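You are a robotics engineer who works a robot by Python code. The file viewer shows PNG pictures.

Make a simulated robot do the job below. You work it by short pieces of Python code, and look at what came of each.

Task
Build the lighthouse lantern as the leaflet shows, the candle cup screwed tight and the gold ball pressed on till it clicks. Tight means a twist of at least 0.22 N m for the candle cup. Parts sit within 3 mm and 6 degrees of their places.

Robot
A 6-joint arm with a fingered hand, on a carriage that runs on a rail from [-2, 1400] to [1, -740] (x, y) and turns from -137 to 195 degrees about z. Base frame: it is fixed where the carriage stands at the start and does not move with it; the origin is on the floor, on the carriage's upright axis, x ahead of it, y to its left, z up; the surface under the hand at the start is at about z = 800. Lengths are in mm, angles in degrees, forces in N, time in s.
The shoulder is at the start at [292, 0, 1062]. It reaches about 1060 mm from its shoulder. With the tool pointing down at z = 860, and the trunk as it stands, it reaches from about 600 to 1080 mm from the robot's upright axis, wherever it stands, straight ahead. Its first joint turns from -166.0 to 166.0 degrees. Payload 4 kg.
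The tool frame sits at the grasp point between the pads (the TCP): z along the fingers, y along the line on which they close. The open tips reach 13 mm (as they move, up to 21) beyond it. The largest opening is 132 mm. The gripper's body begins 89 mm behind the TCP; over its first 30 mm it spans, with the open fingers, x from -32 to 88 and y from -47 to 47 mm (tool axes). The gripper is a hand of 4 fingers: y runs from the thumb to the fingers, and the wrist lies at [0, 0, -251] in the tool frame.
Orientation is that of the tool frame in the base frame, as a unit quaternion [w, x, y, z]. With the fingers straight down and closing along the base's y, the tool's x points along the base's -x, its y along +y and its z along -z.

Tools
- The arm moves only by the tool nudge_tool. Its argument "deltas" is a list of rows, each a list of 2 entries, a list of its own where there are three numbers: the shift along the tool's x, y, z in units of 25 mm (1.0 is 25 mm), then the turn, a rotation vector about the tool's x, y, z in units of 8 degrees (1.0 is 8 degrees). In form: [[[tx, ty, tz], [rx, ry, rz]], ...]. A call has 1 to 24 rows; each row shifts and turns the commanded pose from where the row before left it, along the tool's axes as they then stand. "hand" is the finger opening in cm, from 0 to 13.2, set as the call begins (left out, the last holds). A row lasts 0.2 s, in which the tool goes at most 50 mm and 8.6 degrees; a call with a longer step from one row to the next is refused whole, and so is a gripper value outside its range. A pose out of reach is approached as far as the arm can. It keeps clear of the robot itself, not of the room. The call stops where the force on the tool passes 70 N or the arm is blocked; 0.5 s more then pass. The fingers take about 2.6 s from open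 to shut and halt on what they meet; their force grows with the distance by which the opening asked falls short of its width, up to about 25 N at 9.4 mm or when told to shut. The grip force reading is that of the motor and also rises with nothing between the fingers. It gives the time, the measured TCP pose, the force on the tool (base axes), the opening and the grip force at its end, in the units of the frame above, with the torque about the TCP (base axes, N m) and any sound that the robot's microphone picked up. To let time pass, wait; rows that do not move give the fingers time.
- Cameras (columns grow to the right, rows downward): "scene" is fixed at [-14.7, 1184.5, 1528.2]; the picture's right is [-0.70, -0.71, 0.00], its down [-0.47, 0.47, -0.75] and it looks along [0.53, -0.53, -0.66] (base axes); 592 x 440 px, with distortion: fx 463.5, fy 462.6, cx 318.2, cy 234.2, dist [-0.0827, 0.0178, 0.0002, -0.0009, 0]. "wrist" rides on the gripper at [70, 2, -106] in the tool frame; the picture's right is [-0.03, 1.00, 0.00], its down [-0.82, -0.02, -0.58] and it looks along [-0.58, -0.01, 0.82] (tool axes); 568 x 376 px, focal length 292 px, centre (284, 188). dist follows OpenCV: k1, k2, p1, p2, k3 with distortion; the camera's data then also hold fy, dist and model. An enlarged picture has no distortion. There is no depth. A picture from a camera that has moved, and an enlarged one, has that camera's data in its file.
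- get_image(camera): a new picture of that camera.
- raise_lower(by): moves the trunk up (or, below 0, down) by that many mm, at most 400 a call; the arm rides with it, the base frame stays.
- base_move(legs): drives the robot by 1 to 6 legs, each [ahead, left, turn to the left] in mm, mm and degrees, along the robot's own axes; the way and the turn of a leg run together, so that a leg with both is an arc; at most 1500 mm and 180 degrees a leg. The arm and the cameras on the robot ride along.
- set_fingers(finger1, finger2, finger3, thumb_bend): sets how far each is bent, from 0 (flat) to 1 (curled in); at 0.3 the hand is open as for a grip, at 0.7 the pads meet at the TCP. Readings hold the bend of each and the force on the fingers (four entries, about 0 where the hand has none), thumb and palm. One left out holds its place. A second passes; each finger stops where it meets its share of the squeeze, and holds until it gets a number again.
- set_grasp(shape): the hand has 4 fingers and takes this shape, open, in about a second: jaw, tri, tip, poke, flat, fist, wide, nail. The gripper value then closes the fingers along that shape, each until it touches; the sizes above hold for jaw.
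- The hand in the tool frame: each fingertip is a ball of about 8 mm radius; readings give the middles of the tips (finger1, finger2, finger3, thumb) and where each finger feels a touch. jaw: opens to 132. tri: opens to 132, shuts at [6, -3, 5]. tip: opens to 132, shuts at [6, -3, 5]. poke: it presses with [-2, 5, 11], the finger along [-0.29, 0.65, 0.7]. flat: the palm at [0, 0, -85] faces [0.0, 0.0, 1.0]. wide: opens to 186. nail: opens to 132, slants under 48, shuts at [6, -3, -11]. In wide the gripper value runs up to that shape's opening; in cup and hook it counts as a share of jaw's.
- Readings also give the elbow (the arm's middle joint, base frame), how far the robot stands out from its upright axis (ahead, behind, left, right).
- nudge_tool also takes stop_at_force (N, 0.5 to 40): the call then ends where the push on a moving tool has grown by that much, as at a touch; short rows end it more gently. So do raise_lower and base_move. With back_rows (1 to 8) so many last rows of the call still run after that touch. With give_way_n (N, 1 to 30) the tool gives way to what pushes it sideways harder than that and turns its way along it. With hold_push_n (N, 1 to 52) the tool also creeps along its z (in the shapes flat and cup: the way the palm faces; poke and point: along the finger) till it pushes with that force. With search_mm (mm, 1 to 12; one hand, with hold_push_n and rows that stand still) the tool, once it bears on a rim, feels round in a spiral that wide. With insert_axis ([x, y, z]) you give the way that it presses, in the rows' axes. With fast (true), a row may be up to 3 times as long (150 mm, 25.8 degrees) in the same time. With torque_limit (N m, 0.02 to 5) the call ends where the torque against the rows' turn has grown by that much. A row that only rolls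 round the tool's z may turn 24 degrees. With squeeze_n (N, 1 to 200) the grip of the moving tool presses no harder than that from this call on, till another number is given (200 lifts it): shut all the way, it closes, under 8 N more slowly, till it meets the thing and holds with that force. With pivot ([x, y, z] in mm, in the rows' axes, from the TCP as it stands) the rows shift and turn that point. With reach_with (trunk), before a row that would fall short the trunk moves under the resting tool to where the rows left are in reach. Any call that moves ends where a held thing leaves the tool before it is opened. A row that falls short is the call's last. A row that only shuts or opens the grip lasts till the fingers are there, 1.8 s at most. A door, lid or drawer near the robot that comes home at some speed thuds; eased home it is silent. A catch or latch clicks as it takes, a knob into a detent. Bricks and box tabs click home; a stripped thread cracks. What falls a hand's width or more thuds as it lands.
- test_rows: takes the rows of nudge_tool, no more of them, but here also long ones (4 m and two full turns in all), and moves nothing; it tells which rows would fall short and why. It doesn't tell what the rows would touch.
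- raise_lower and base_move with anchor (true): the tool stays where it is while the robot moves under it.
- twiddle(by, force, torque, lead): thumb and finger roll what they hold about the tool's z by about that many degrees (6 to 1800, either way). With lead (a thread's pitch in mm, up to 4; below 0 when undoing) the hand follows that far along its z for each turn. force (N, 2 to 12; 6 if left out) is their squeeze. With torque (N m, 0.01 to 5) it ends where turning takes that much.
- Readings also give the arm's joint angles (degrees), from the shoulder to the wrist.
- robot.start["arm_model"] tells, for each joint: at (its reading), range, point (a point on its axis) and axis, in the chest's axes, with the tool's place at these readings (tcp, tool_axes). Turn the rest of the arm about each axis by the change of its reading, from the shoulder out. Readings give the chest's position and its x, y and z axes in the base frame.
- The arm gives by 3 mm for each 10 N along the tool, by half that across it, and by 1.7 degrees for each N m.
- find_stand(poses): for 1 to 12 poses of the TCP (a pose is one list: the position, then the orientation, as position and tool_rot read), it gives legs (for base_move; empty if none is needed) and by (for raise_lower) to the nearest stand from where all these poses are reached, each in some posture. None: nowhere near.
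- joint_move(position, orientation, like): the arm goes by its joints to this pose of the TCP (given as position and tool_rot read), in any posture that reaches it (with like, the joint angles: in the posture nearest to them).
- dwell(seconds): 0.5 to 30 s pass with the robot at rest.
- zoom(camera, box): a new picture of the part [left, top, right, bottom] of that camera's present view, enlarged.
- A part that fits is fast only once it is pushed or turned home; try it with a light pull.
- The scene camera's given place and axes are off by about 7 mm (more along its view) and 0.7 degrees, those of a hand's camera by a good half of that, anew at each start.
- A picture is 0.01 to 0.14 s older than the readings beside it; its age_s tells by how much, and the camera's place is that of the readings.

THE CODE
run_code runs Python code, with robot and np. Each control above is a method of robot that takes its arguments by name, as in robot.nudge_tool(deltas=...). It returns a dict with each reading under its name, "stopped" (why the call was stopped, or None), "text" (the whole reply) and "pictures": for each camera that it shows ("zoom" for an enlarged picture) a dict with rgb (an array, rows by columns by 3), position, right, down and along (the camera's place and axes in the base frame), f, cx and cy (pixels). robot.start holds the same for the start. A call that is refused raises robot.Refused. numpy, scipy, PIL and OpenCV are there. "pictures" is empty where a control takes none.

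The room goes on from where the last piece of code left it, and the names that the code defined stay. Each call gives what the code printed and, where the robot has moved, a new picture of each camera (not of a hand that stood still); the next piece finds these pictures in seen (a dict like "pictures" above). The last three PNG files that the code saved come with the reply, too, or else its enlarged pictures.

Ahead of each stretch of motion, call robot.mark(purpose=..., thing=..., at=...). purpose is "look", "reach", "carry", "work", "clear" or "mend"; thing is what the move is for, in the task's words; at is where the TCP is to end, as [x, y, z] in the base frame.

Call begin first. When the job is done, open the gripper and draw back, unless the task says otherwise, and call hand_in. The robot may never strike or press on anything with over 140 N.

Request:
begin()

```text
The code runs in /workdir/runs/start0.
t: 0.0
position: [668.3, 338.9, 1087.7]
tool_rot: [0.001, 0.0, 1.0, 0.0]
contact_force: [0.5, 0.5, -0.8]
wrist_torque: [-0.02, 0.01, 0.0]
width: 131.7
gripper_force: 0.0
shape: jaw
bend: [0.3, 0.3, 0.3, 0.3]
finger forces: [0.0, 0.0, 0.0, 0.0, 0.1, 0.1]
fingertips: [[17.0, 73.9, 4.7], [-17.5, 75.1, 4.8], [-17.5, -73.9, 5.0], [18.1, -74.2, 4.9]]
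joint angles: [-42.1, 14.9, 0.0, 100.1, 0.0, 64.9, -47.9]
elbow: [402.0, 100.6, 1462.3]
trunk travel left (down, up): [-378.0, 250.0]
robot x, y, heading: [0.0, 2.4, 0.0]
stands out: [727.0, 300.0, 1630.0, 971.0]
chest position: [292.5, 0.3, 1062.0]
chest axes: [[1.0, 0.0, 0.0], [0.0, 1.0, 0.0], [0.0, 0.0, 1.0]]
at 0 s; pictures: scene, wrist
```

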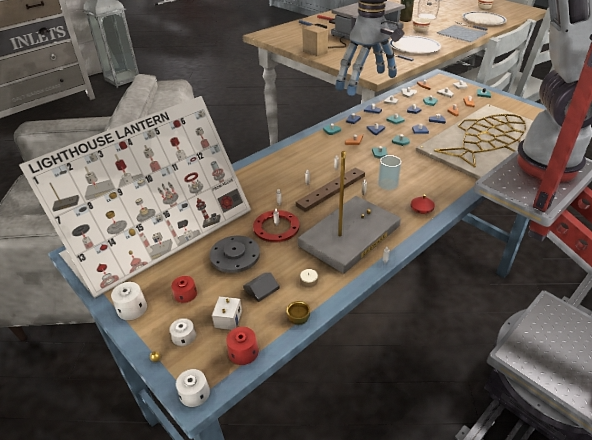

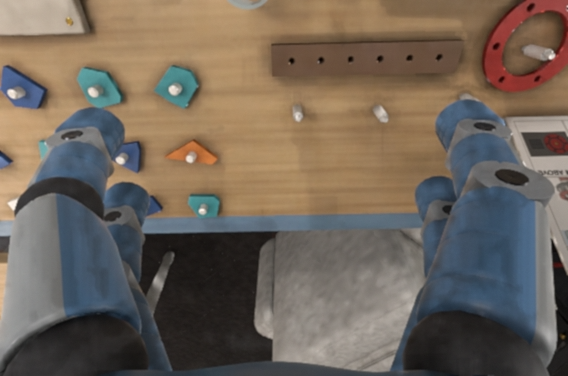

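```python
import cv2, json
from PIL import Image
print({k:(v if k not in('pictures','text') else None) for k,v in robot.start.items()})
def save(p,name,scale=1):
    im=Image.fromarray(p['rgb'] if isinstance(p,dict) else p)
    if scale!=1: im=im.resize((int(im.width*scale),int(im.height*scale)),Image.LANCZOS)
    im.save(name)
r=robot.zoom(camera='scene',box=[10,90,260,300])
z=r['pictures']['zoom']; print({k:v for k,v in z.items() if k!='rgb'}, z['rgb'].shape)
save(z,'a.png',2)
```

```text
{'stopped': None, 'text': None, 't': 0.0, 'position': [668.3, 338.9, 1087.7], 'tool_rot': [0.001, 0.0, 1.0, 0.0], 'contact_force': [0.5, 0.5, -0.8], 'wrist_torque': [-0.02, 0.01, 0.0], 'width': 131.7, 'gripper_force': 0.0, 'shape': 'jaw', 'bend': [0.3, 0.3, 0.3, 0.3], 'finger forces': [0.0, 0.0, 0.0, 0.0, 0.1, 0.1], 'fingertips': [[17.0, 73.9, 4.7], [-17.5, 75.1, 4.8], [-17.5, -73.9, 5.0], [18.1, -74.2, 4.9]], 'joint angles': [-42.1, 14.9, 0.0, 100.1, 0.0, 64.9, -47.9], 'elbow': [402.0, 100.6, 1462.3], 'trunk travel left (down, up)': [-378.0, 250.0], 'robot x, y, heading': [0.0, 2.4, 0.0], 'stands out': [727.0, 300.0, 1630.0, 971.0], 'chest position': [292.5, 0.3, 1062.0], 'chest axes': [[1.0, 0.0, 0.0], [0.0, 1.0, 0.0], [0.0, 0.0, 1.0]], 'pictures': None, 'arm_model': {'at': [-42.09, 14.95, 0.0, 100.13, 0.0, 64.93, -47.91], 'range': [[-164.0, 164.0], [-84.0, 118.0], [0.0, 0.0], [2.0, 147.0], [-164.0, 164.0], [-115.0, 115.0], [-172.0, 172.0]], 'point': [[0.0, 0.0, -162.5], [0.0, 0.0, 0.0], [24.3, 22.0, 122.9], [109.9, 99.2, 399.3], [203.3, 183.7, 384.6], [375.2, 338.9, 276.3], [375.2, 338.9, 206.3]], 'axis': [[0.0, 0.0, -1.0], [-0.6703, 0.7421, 0.0], [0.0, 0.0, 0.0], [-0.6703, 0.7421, 0.0], [0.6722, 0.6071, -0.4237], [-0.6703, 0.7421, 0.0], [0.0, 0.0, -1.0]], 'slides': [False, False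, False, False, False, False, False], 'tcp': [375.2, 338.9, 24.9], 'tool_axes': [[-1.0, 0.0, 0.0], [0.0, 1.0, 0.0], [0.0, 0.0, -1.0]]}}
{'position': array([ -14.7, 1184.5, 1528.2]), 'right': array([-0.7045, -0.7097,  0.    ]), 'down': array([-0.4694,  0.4659, -0.7501]), 'along': array([ 0.5323, -0.5284, -0.6614]), 'f': 939.6, 'cx': 680.6, 'cy': 305.5, 'age_s': 0.052} (444, 592, 3)
at 0 s; pictures: a.png
```

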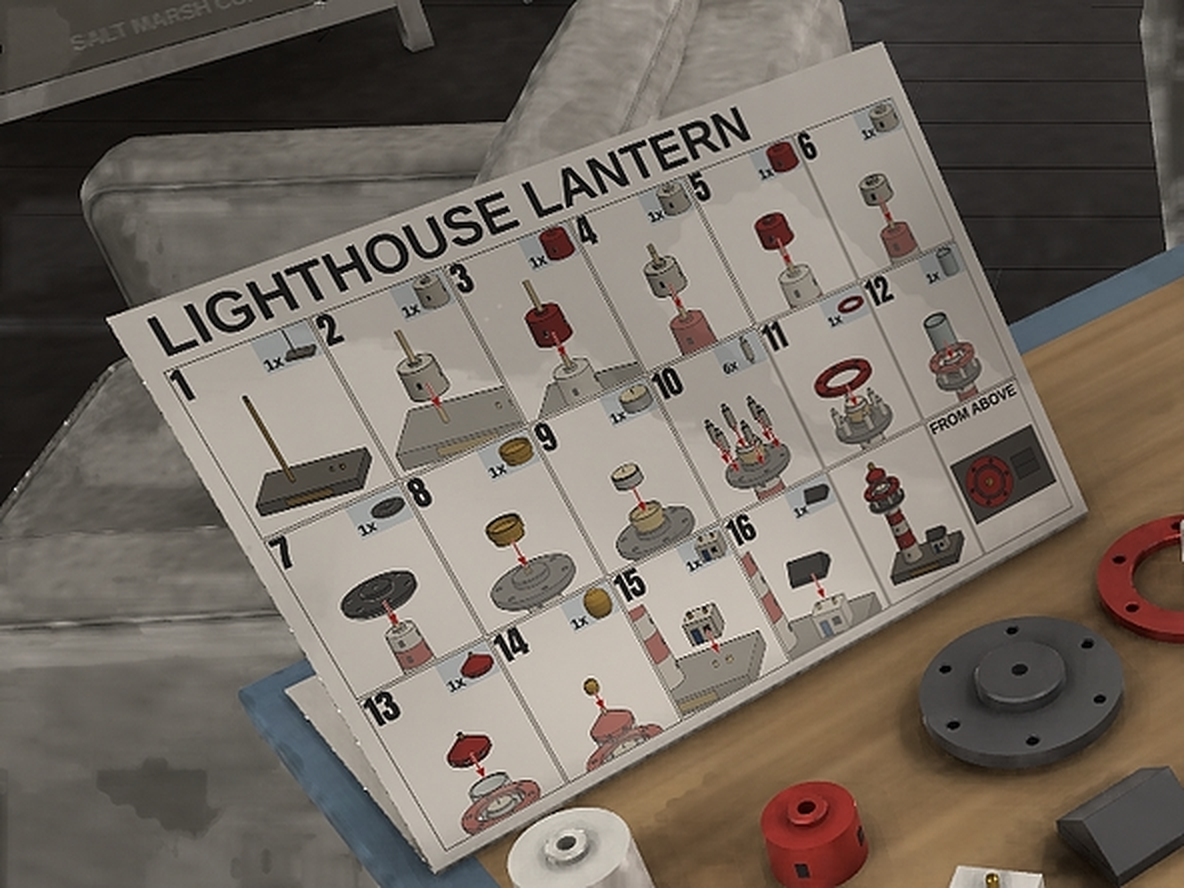

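```python
def zoom(cam,box):
    return robot.zoom(camera=cam,box=list(box))['pictures']['zoom']
Z={}
for n,b in enumerate([[30,145,130,220],[110,120,210,195],[160,105,260,180]]):
    Z[n]=zoom('scene',b); save(Z[n],f'z{n}.png',2)
```

```text
at 0 s; pictures: z0.png, z1.png, z2.png
```

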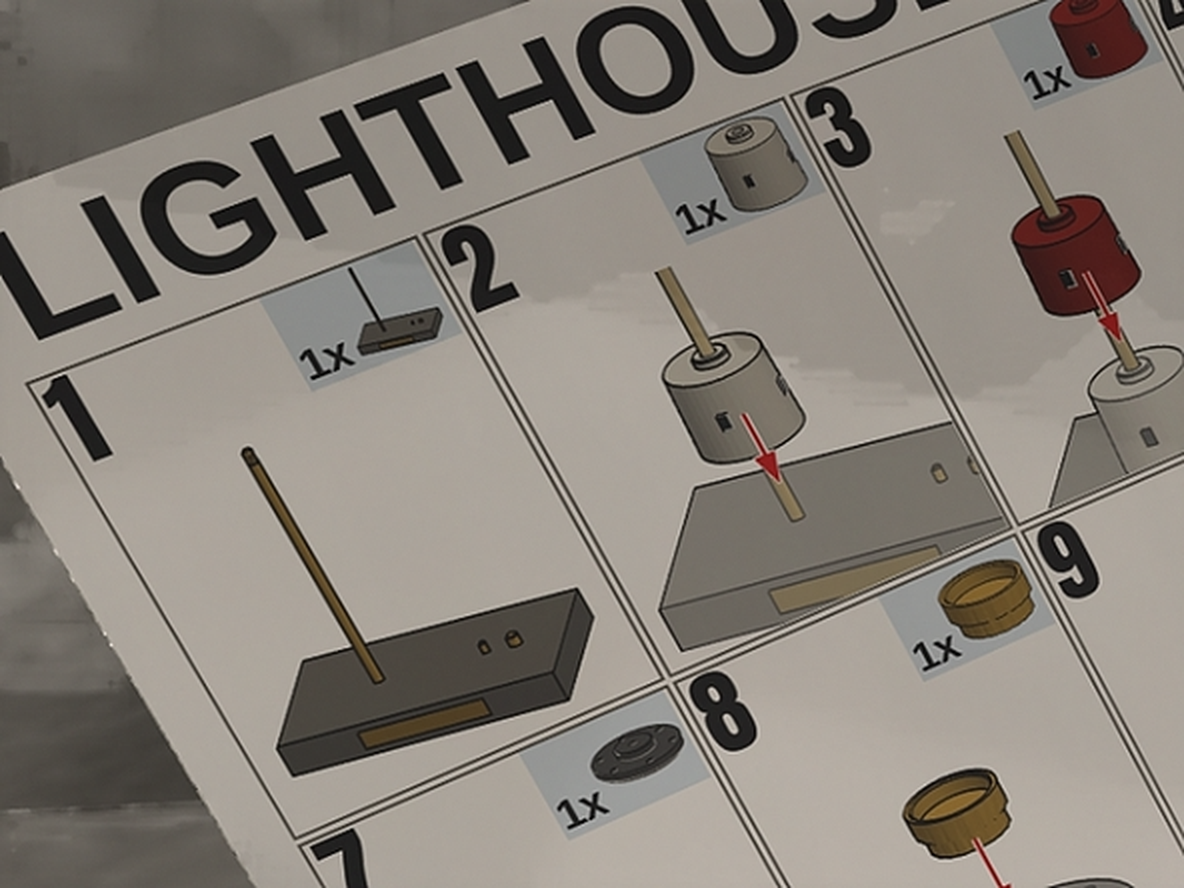

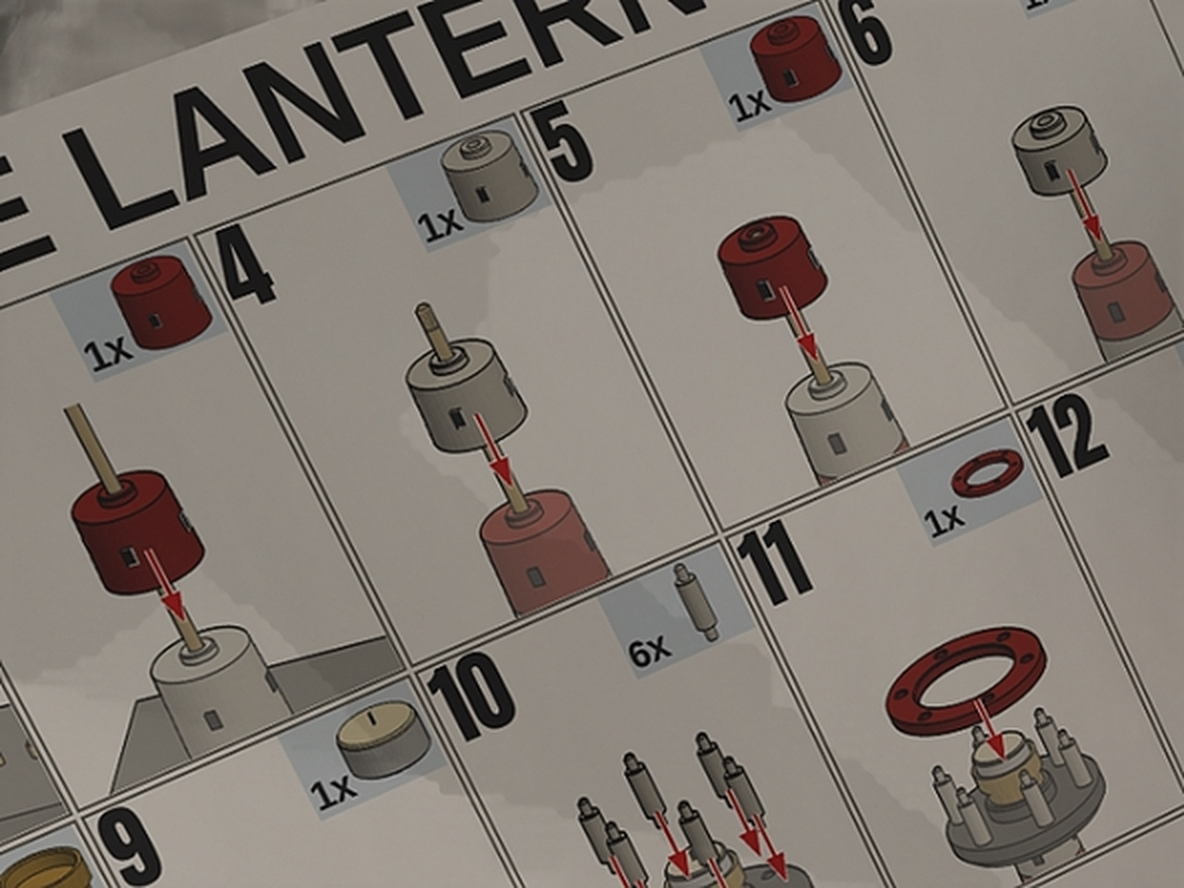

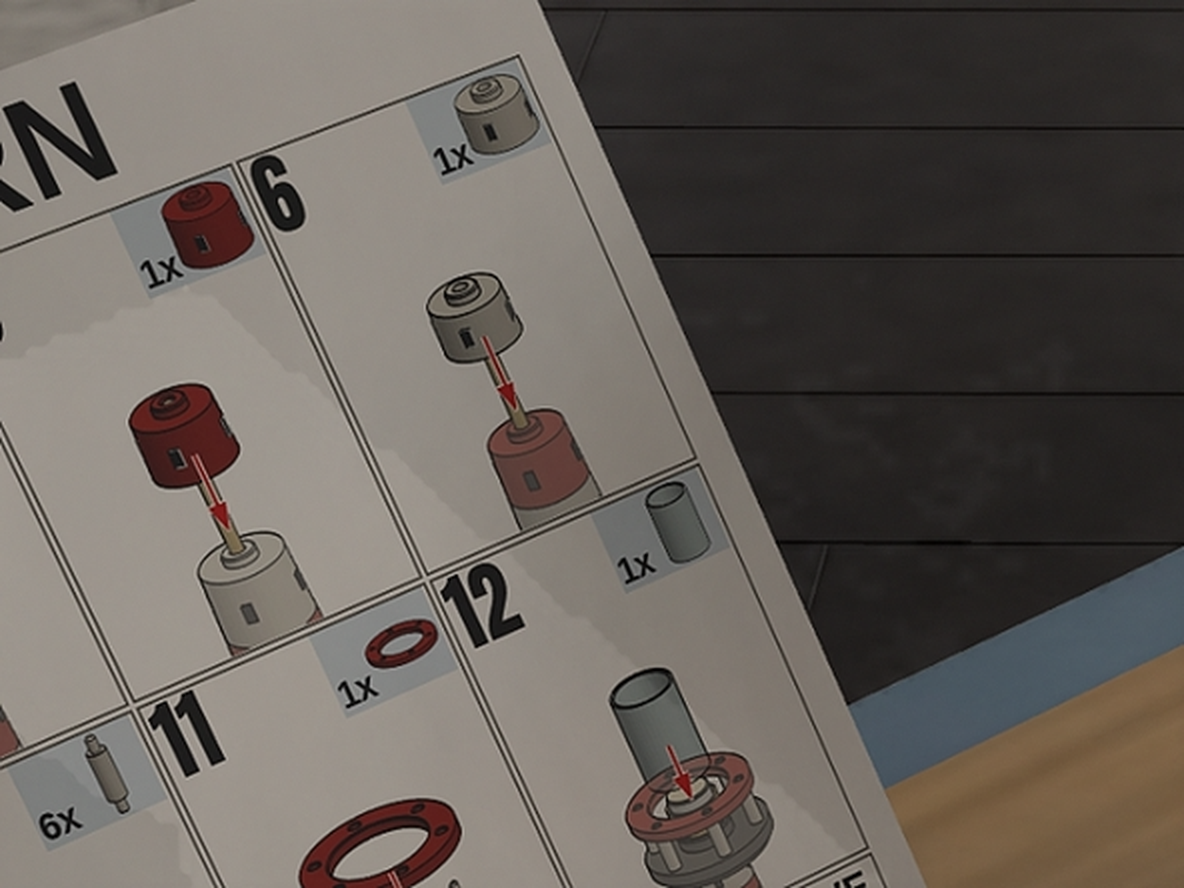

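```python
for n,b in enumerate([[55,205,155,280],[115,175,215,250],[160,150,260,225]]):
    Z[n+3]=zoom('scene',b); save(Z[n+3],f'z{n}.png',2)
```

```text
at 0 s; pictures: z0.png, z1.png, z2.png
```

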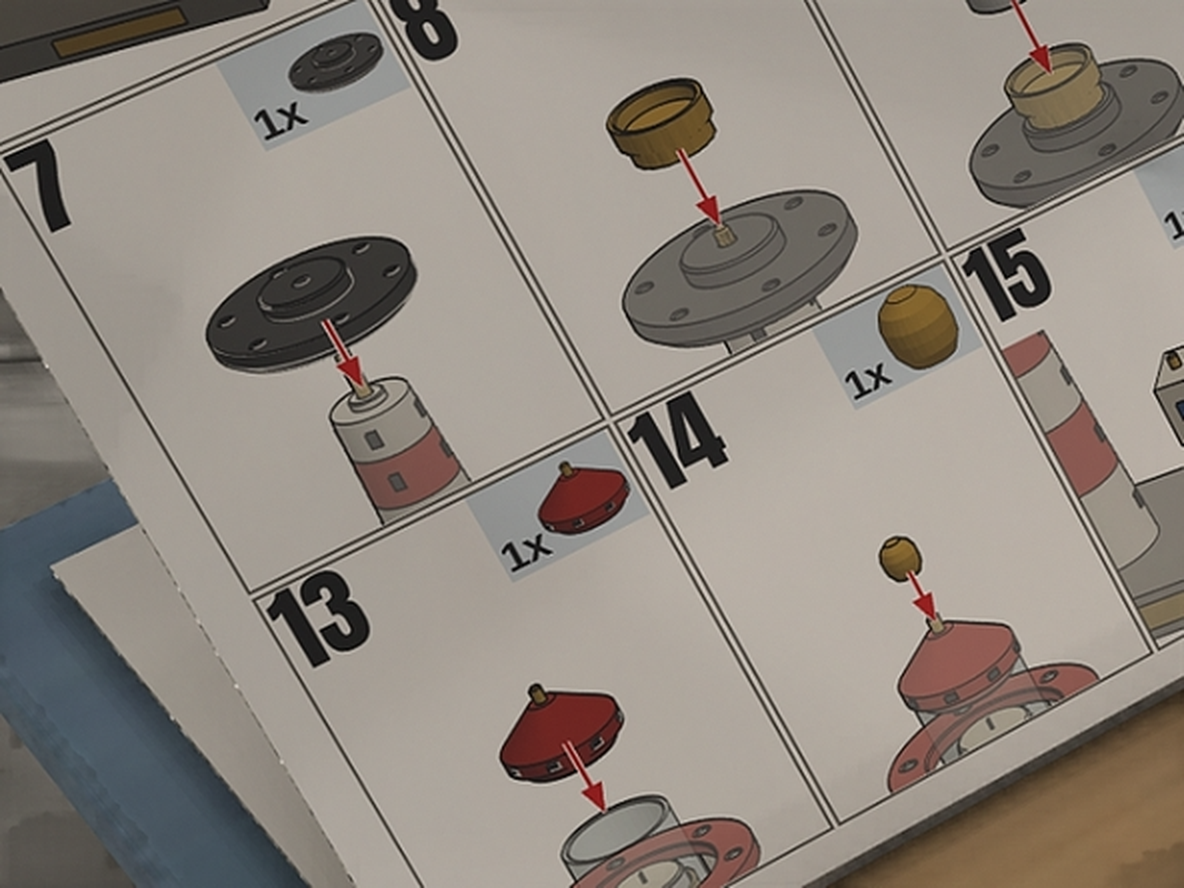

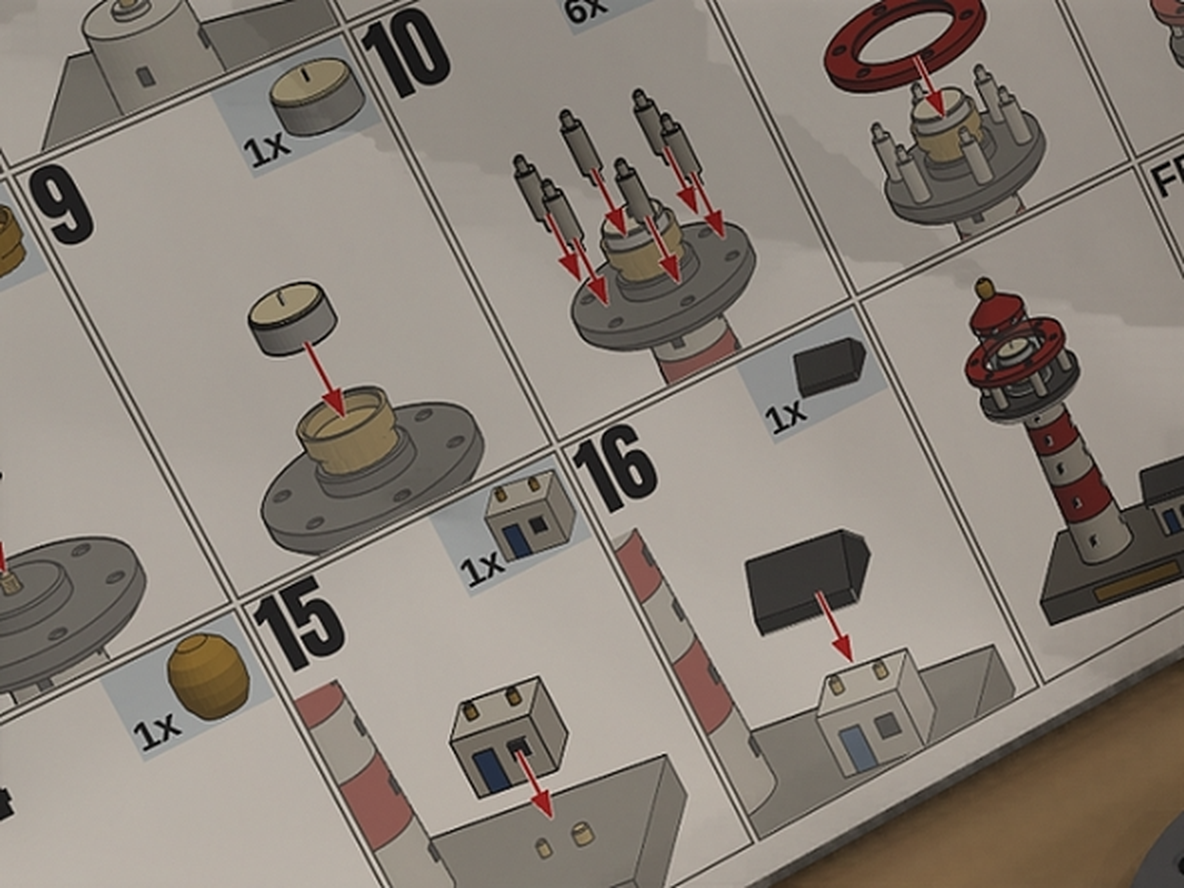

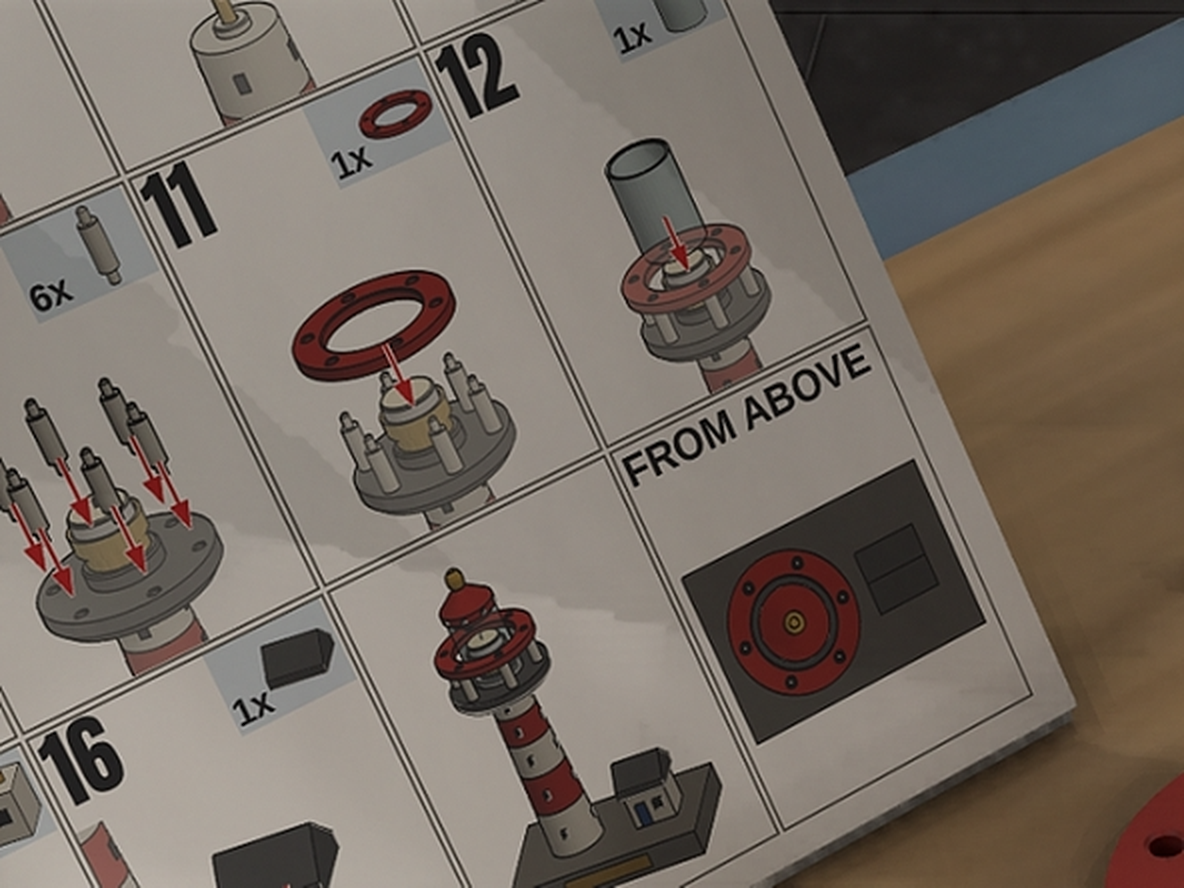

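```python
for n,b in enumerate([[95,260,295,410],[195,190,355,310],[290,130,450,280]]):
    Z[n+6]=zoom('scene',b); save(Z[n+6],f'z{n}.png',2)
```

```text
at 0 s; pictures: z0.png, z1.png, z2.png
```

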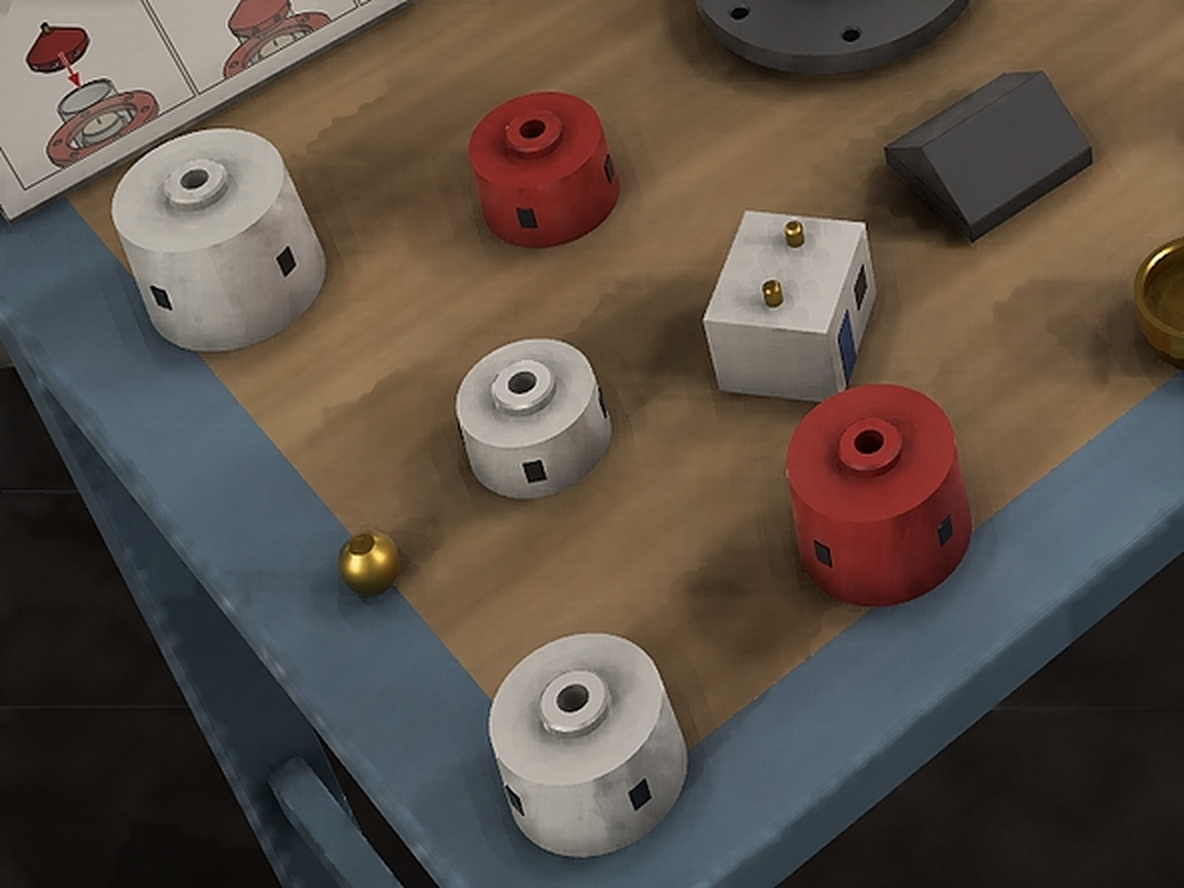

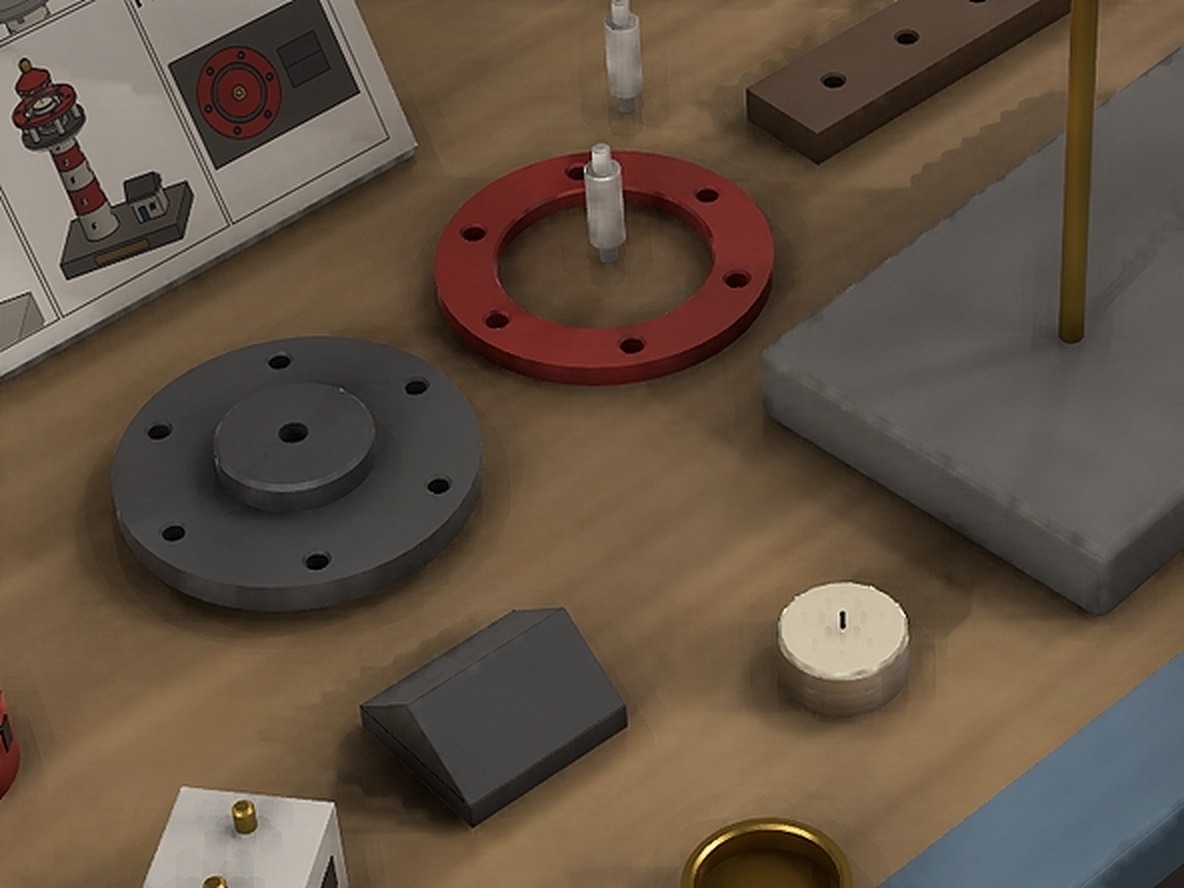

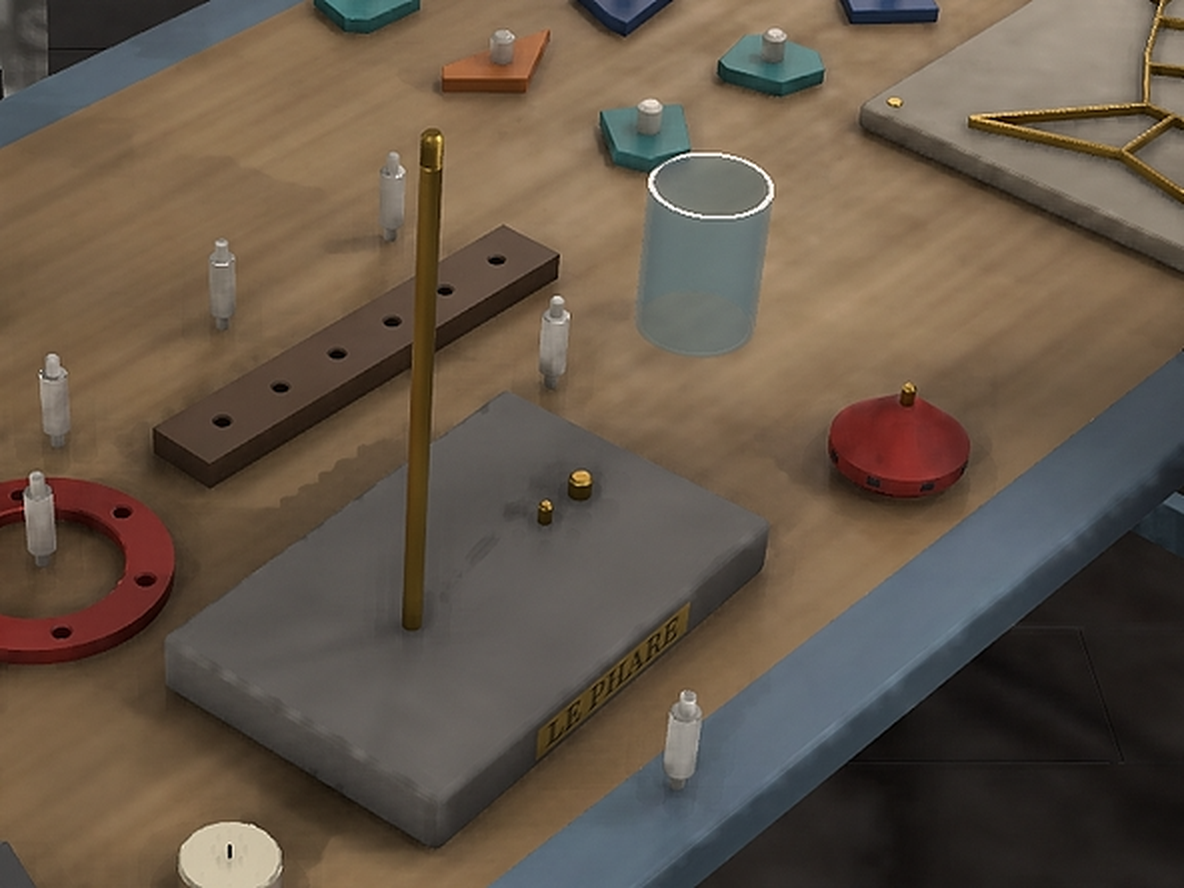

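```python
from scipy.spatial.transform import Rotation as Rot
from scipy.optimize import least_squares
np.set_printoptions(precision=1,suppress=True,linewidth=160)
S0=robot.start['pictures']['scene']; W0=robot.start['pictures']['wrist']
print({k:v for k,v in S0.items() if k!='rgb'}); print({k:v for k,v in W0.items() if k!='rgb'})
def ray(p,u,v):
    if 'dist' in p and p['dist'] is not None:
        K=np.array([[p['f'],0,p['cx']],[0,p.get('fy',p['f']),p['cy']],[0,0,1]])
        x,y=cv2.undistortPoints(np.array([[[u,v]]],float),K,np.array(p['dist']))[0,0]
    else:
        x=(u-p['cx'])/p['f']; y=(v-p['cy'])/p['f']
    d=x*np.array(p['right'])+y*np.array(p['down'])+np.array(p['along'])
    return np.array(p['position'],float),d/np.linalg.norm(d)
def onz(p,u,v,z):
    o,d=ray(p,u,v); return o+d*(z-o[2])/d[2]
def tri(*rays):
    A=np.zeros((3,3));b=np.zeros(3)
    for o,d in rays:
        M=np.eye(3)-np.outer(d,d);A+=M;b+=M@o
    X=np.linalg.solve(A,b)
    return X,[round(float(np.linalg.norm(np.cross(X-o,d))),2) for o,d in rays]
def proj(p,X):
    X=np.asarray(X,float)-np.array(p['position'])
    x=X@np.array(p['right']);y=X@np.array(p['down']);zz=X@np.array(p['along'])
    x=x/zz;y=y/zz
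    if 'dist' in p and p['dist'] is not None:
        k1,k2,p1,p2,k3=p['dist'];r2=x*x+y*y;s=1+k1*r2+k2*r2*r2+k3*r2**3
        x,y=x*s+2*p1*x*y+p2*(r2+2*x*x),y*s+p1*(r2+2*y*y)+2*p2*x*y
        return np.stack([p['cx']+p['f']*x,p['cy']+p['fy']*y],-1)
    return np.stack([p['cx']+p['f']*x,p['cy']+p['f']*y],-1)
Z['w1']=zoom('wrist',[260,0,568,150]); save(Z['w1'],'z0.png',2); print(Z['w1']['rgb'].shape,{k:v for k,v in Z['w1'].items() if k!='rgb'})
Z['w2']=zoom('wrist',[0,0,300,230]); save(Z['w2'],'z1.png',2)
Z['s9']=zoom('scene',[310,60,490,195]); save(Z['s9'],'z2.png',2)
```

```text
{'position': array([ -14.7, 1184.5, 1528.2]), 'right': array([-0.7, -0.7,  0. ]), 'down': array([-0.5,  0.5, -0.8]), 'along': array([ 0.5, -0.5, -0.7]), 'f': 463.5, 'cx': 318.2, 'cy': 234.2, 'fy': 462.6, 'dist': array([-0.1,  0. ,  0. , -0. ,  0. ]), 'model': 'radial', 'age_s': 0.052}
{'position': array([ 598.3,  339.6, 1193.6]), 'right': array([0., 1., 0.]), 'down': array([ 0.8, -0. ,  0.6]), 'along': array([ 0.6, -0. , -0.8]), 'f': 291.9, 'cx': 284.0, 'cy': 188.0, 'age_s': 0.047}
(376, 568, 3) {'position': array([ 598.3,  339.6, 1193.6]), 'right': array([0., 1., 0.]), 'down': array([ 0.8, -0. ,  0.6]), 'along': array([ 0.6, -0. , -0.8]), 'f': 538.4, 'cx': 44.3, 'cy': 346.7, 'age_s': 0.047}
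at 0 s; pictures: z0.png, z1.png, z2.png
```

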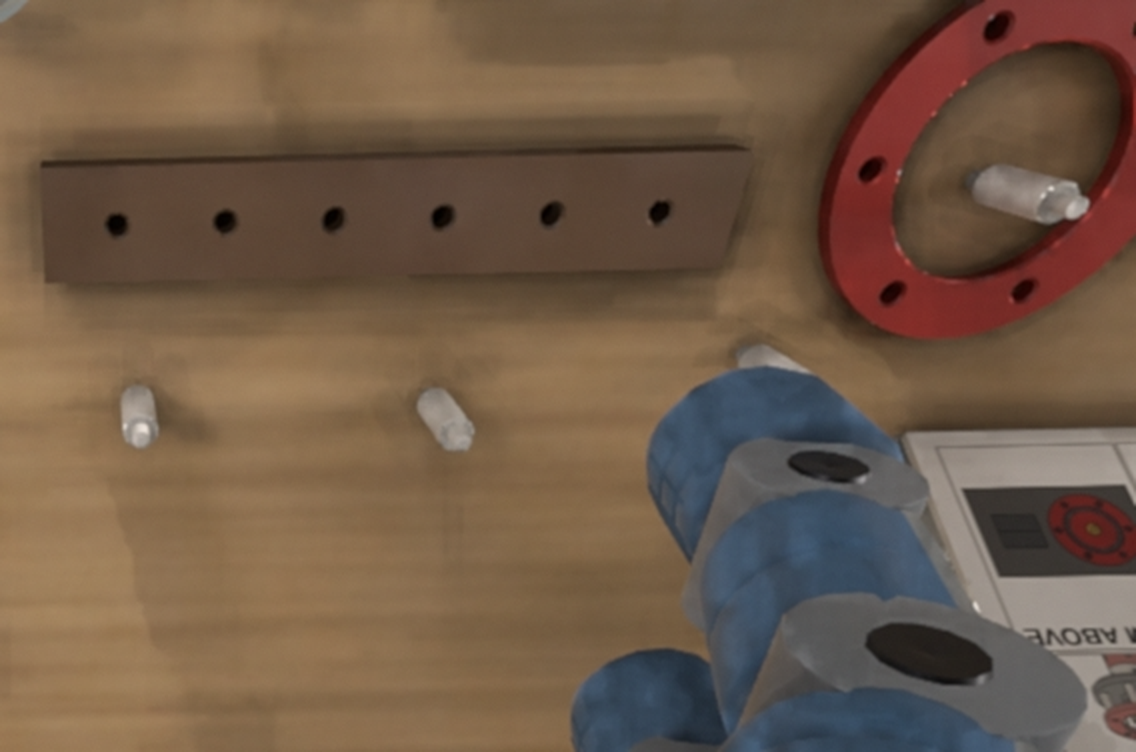

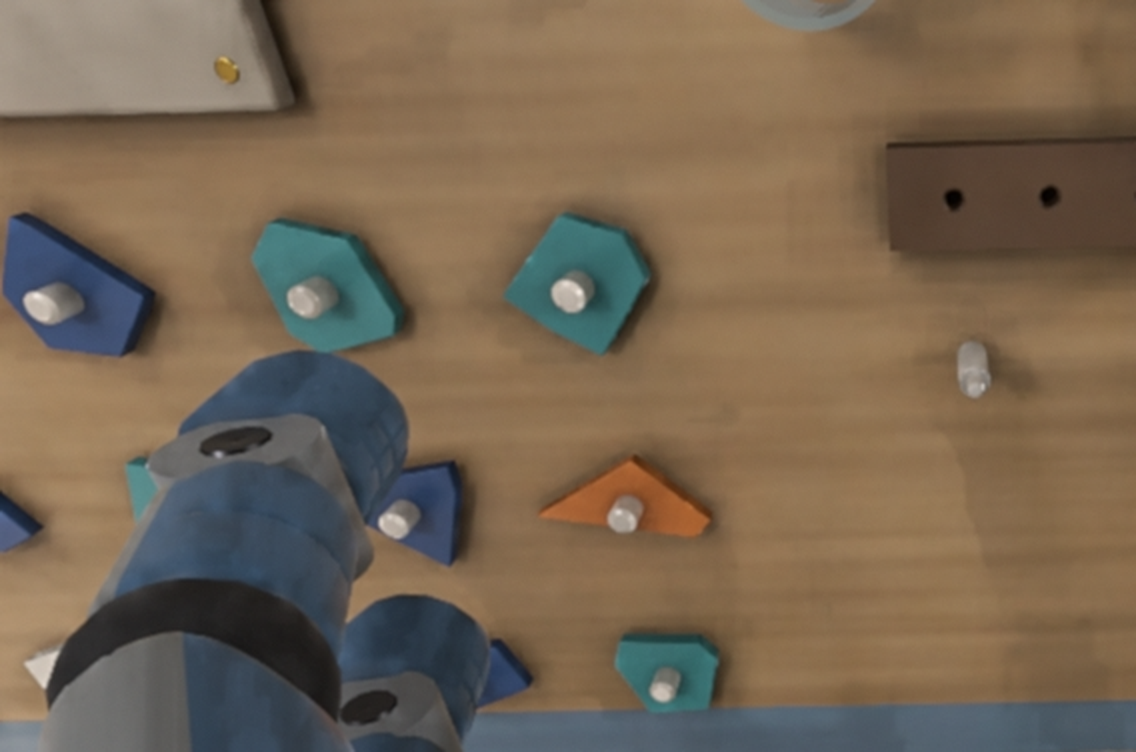

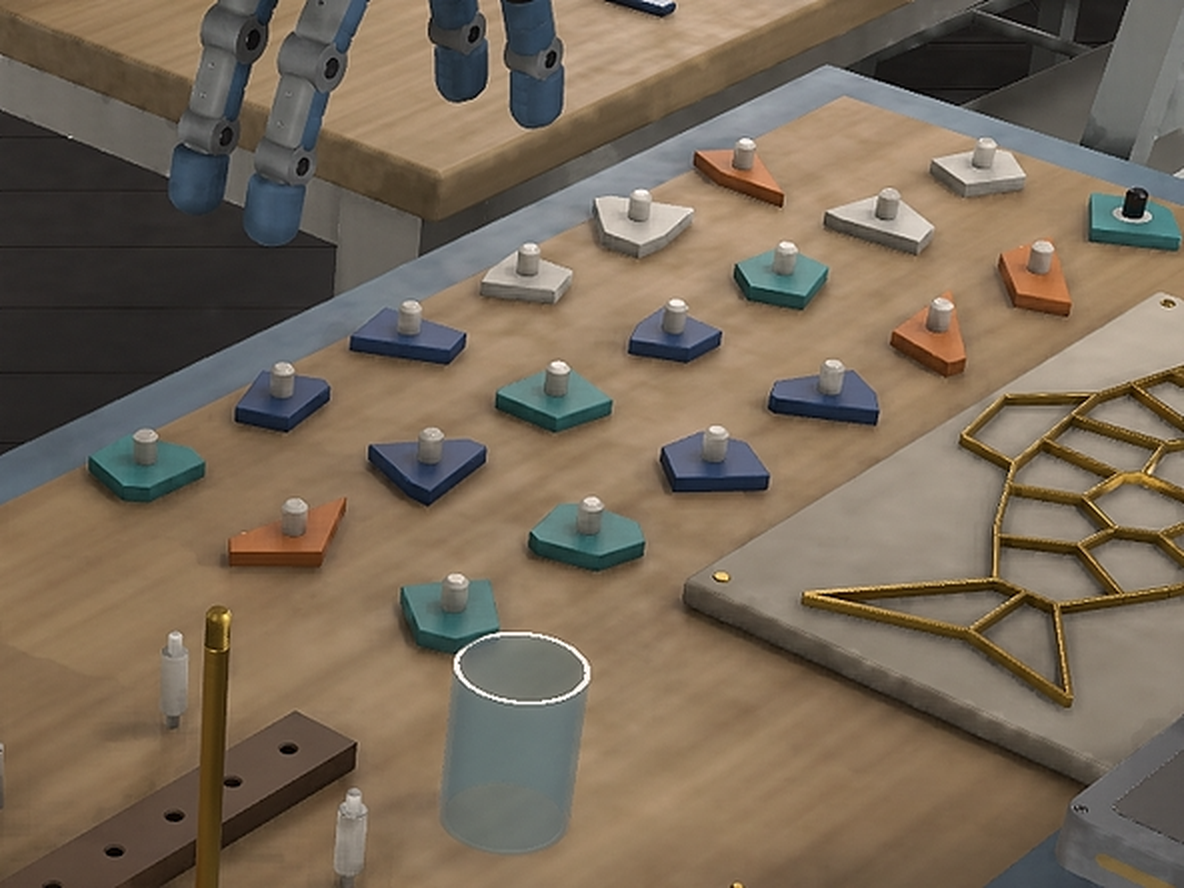

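```python
def R2(p,u,v,s=2): return ray(p,u/s,v/s)
pairs=[]
for a,b in zip([(222,422),(280,388),(337,354),(392,322),(445,291),(497,261)],[(659,212),(551,214),(442,216),(333,219),(225,221),(117,224)]):
    pairs.append((Z[8],a,Z['w1'],b))
pairs+=[(Z[7],(707,195),Z['w1'],(871,169)),(Z[7],(574,172),Z['w1'],(892,293)),(Z[7],(473,233),Z['w1'],(1022,291)),(Z[7],(737,279),Z['w1'],(997,26)),
(Z['s9'],(721,577),Z['w2'],(226,69)),(Z['s9'],(455,579),Z['w2'],(570,294)),(Z['s9'],(590,502),Z['w2'],(305,301)),(Z['s9'],(716,431),Z['w2'],(42,306)),(Z['s9'],(294,503),Z['w2'],(622,519)),(Z['s9'],(145,433),Z['w2'],(663,691)),(Z['s9'],(431,433),Z['w2'],(394,524)),
(Z[7],(601,148),Z['w1'],(1078,207)),(Z[8],(393,155),Z['w1'],(141,438))]
for p,a,q,b in pairs: print(tri(R2(p,*a),R2(q,*b)))
```

```text
(array([681.7, 531.4, 801.4]), [0.55, 0.55])
(array([681.7, 495.2, 801. ]), [0.75, 0.75])
(array([681.6, 458.4, 801. ]), [0.99, 0.99])
(array([681.8, 421.6, 800.3]), [1.09, 1.09])
(array([681.8, 385. , 799.8]), [1.36, 1.36])
(array([682. , 348.1, 799.2]), [1.4, 1.4])
(array([671. , 601.4, 796.3]), [0.44, 0.44])
(array([712.3, 625.2, 796. ]), [0.66, 0.66])
(array([712.1, 670.8, 796.2]), [0.08, 0.08])
(array([630.6, 624.4, 797. ]), [0.56, 0.56])
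(array([633. ,  90.5, 800.8]), [4.4, 4.4])
(array([713. , 195. , 807.9]), [2.75, 2.75])
(array([713.7,  88.7, 807.1]), [3.89, 3.89])
(array([712.4, -14.6, 808.7]), [4.92, 4.92])
(array([817.7, 191.9, 804.5]), [2.12, 2.12])
(array([922.7, 190.1, 802.4]), [0.79, 0.79])
(array([820.,  83., 801.]), [2.85, 2.85])
(array([675.6, 642.2, 837. ]), [0.07, 0.07])
(array([745.6, 354.9, 832.8]), [1.17, 1.17])
at 0 s; pictures: none, as the robot has not moved
```

```python
def szoom(c,w=98):
    # scene zoom centred on pixel c
    return zoom('scene',[c[0]-w/2,c[1]-w*0.375,c[0]+w/2,c[1]+w*0.375])
P={}
for n,c in dict(A=(150,308),B=(215,365),C=(205,305),D=(255,248),E=(275,300),F=(345,215),G=(345,170),H=(400,195),I=(365,250),J=(300,205),K=(175,365)).items():
    P[n]=szoom(c)
for i,n in enumerate('ABC'): save(P[n],f'z{i}.png',2)
rough=dict(W1=(Z[6],195,178,850),R2=(Z[6],869,442,845),W3=(Z[6],572,698,840),R4=(Z[6],532,128,835),W5=(Z[6],521,383,830),ball=(Z[6],369,562,805),house=(Z[6],783,270,835),
 gal=(Z[7],292,432,815),ring=(Z[7],604,260,803),candle=(Z[7],843,630,812),hroof=(Z[7],480,660,820),rod=(Z[8],412,626,820),glass=(Z[8],697,320,795),cap=(Z[8],898,452,805),
 p1=(Z[8],677,786,795),p2=(Z[8],551,386,795),p3=(Z[8],390,238,795),p4=(Z[8],222,327,795),p5=(Z[8],58,444,795),p6=(Z[8],43,563,795),
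 b1=(Z[8],166,636,820),b2=(Z[8],436,800,820),b3=(Z[8],768,520,820),b4=(Z[8],505,392,820),peg1=(Z[8],544,520,820),peg2=(Z[8],580,492,820),
 edge1=(Z[8],1184,500,795),edge2=(Z[8],700,875,795),leafR=(Z[7],415,152,795),leafL=(Z[6],10,222,795))
for k,(p,u,v,z) in rough.items(): print(k,onz(p,u/2,v/2,z))
```

```text
W1 [ 680.2 1030.7  850. ]
R2 [435.5 932.8 845. ]
W3 [ 428.  1046.7  840. ]
R4 [633.4 931.3 835. ]
W5 [543.6 993.3 830. ]
ball [ 536.9 1058.7  805. ]
house [518.2 906.7 835. ]
gal [658.4 783.9 815. ]
ring [664.  653.7 803. ]
candle [481.4 719.9 812. ]
hroof [540.  806.2 820. ]
rod [516.4 586.6 820. ]
glass [588.8 314.  795. ]
cap [457.1 341.7 805. ]
p1 [400.8 560.9 795. ]
p2 [602.9 401.5 795. ]
p3 [737.3 365.8 795. ]
p4 [741.1 475.3 795. ]
p5 [727.9 588.1 795. ]
p6 [671.1 646.1 795. ]
b1 [580.3 659.4 820. ]
b2 [444.3 650.6 820. ]
b3 [458.2 434.6 820. ]
b4 [593.1 445.7 820. ]
peg1 [523.1 500.1 820. ]
peg2 [524.7 475.6 820. ]
edge1 [357.2 270.4 795. ]
edge2 [365.4 591.1 795. ]
leafR [761.4 656.3 795. ]
leafL [ 764.  1075.8  795. ]
at 0 s; pictures: z0.png, z1.png, z2.png
```

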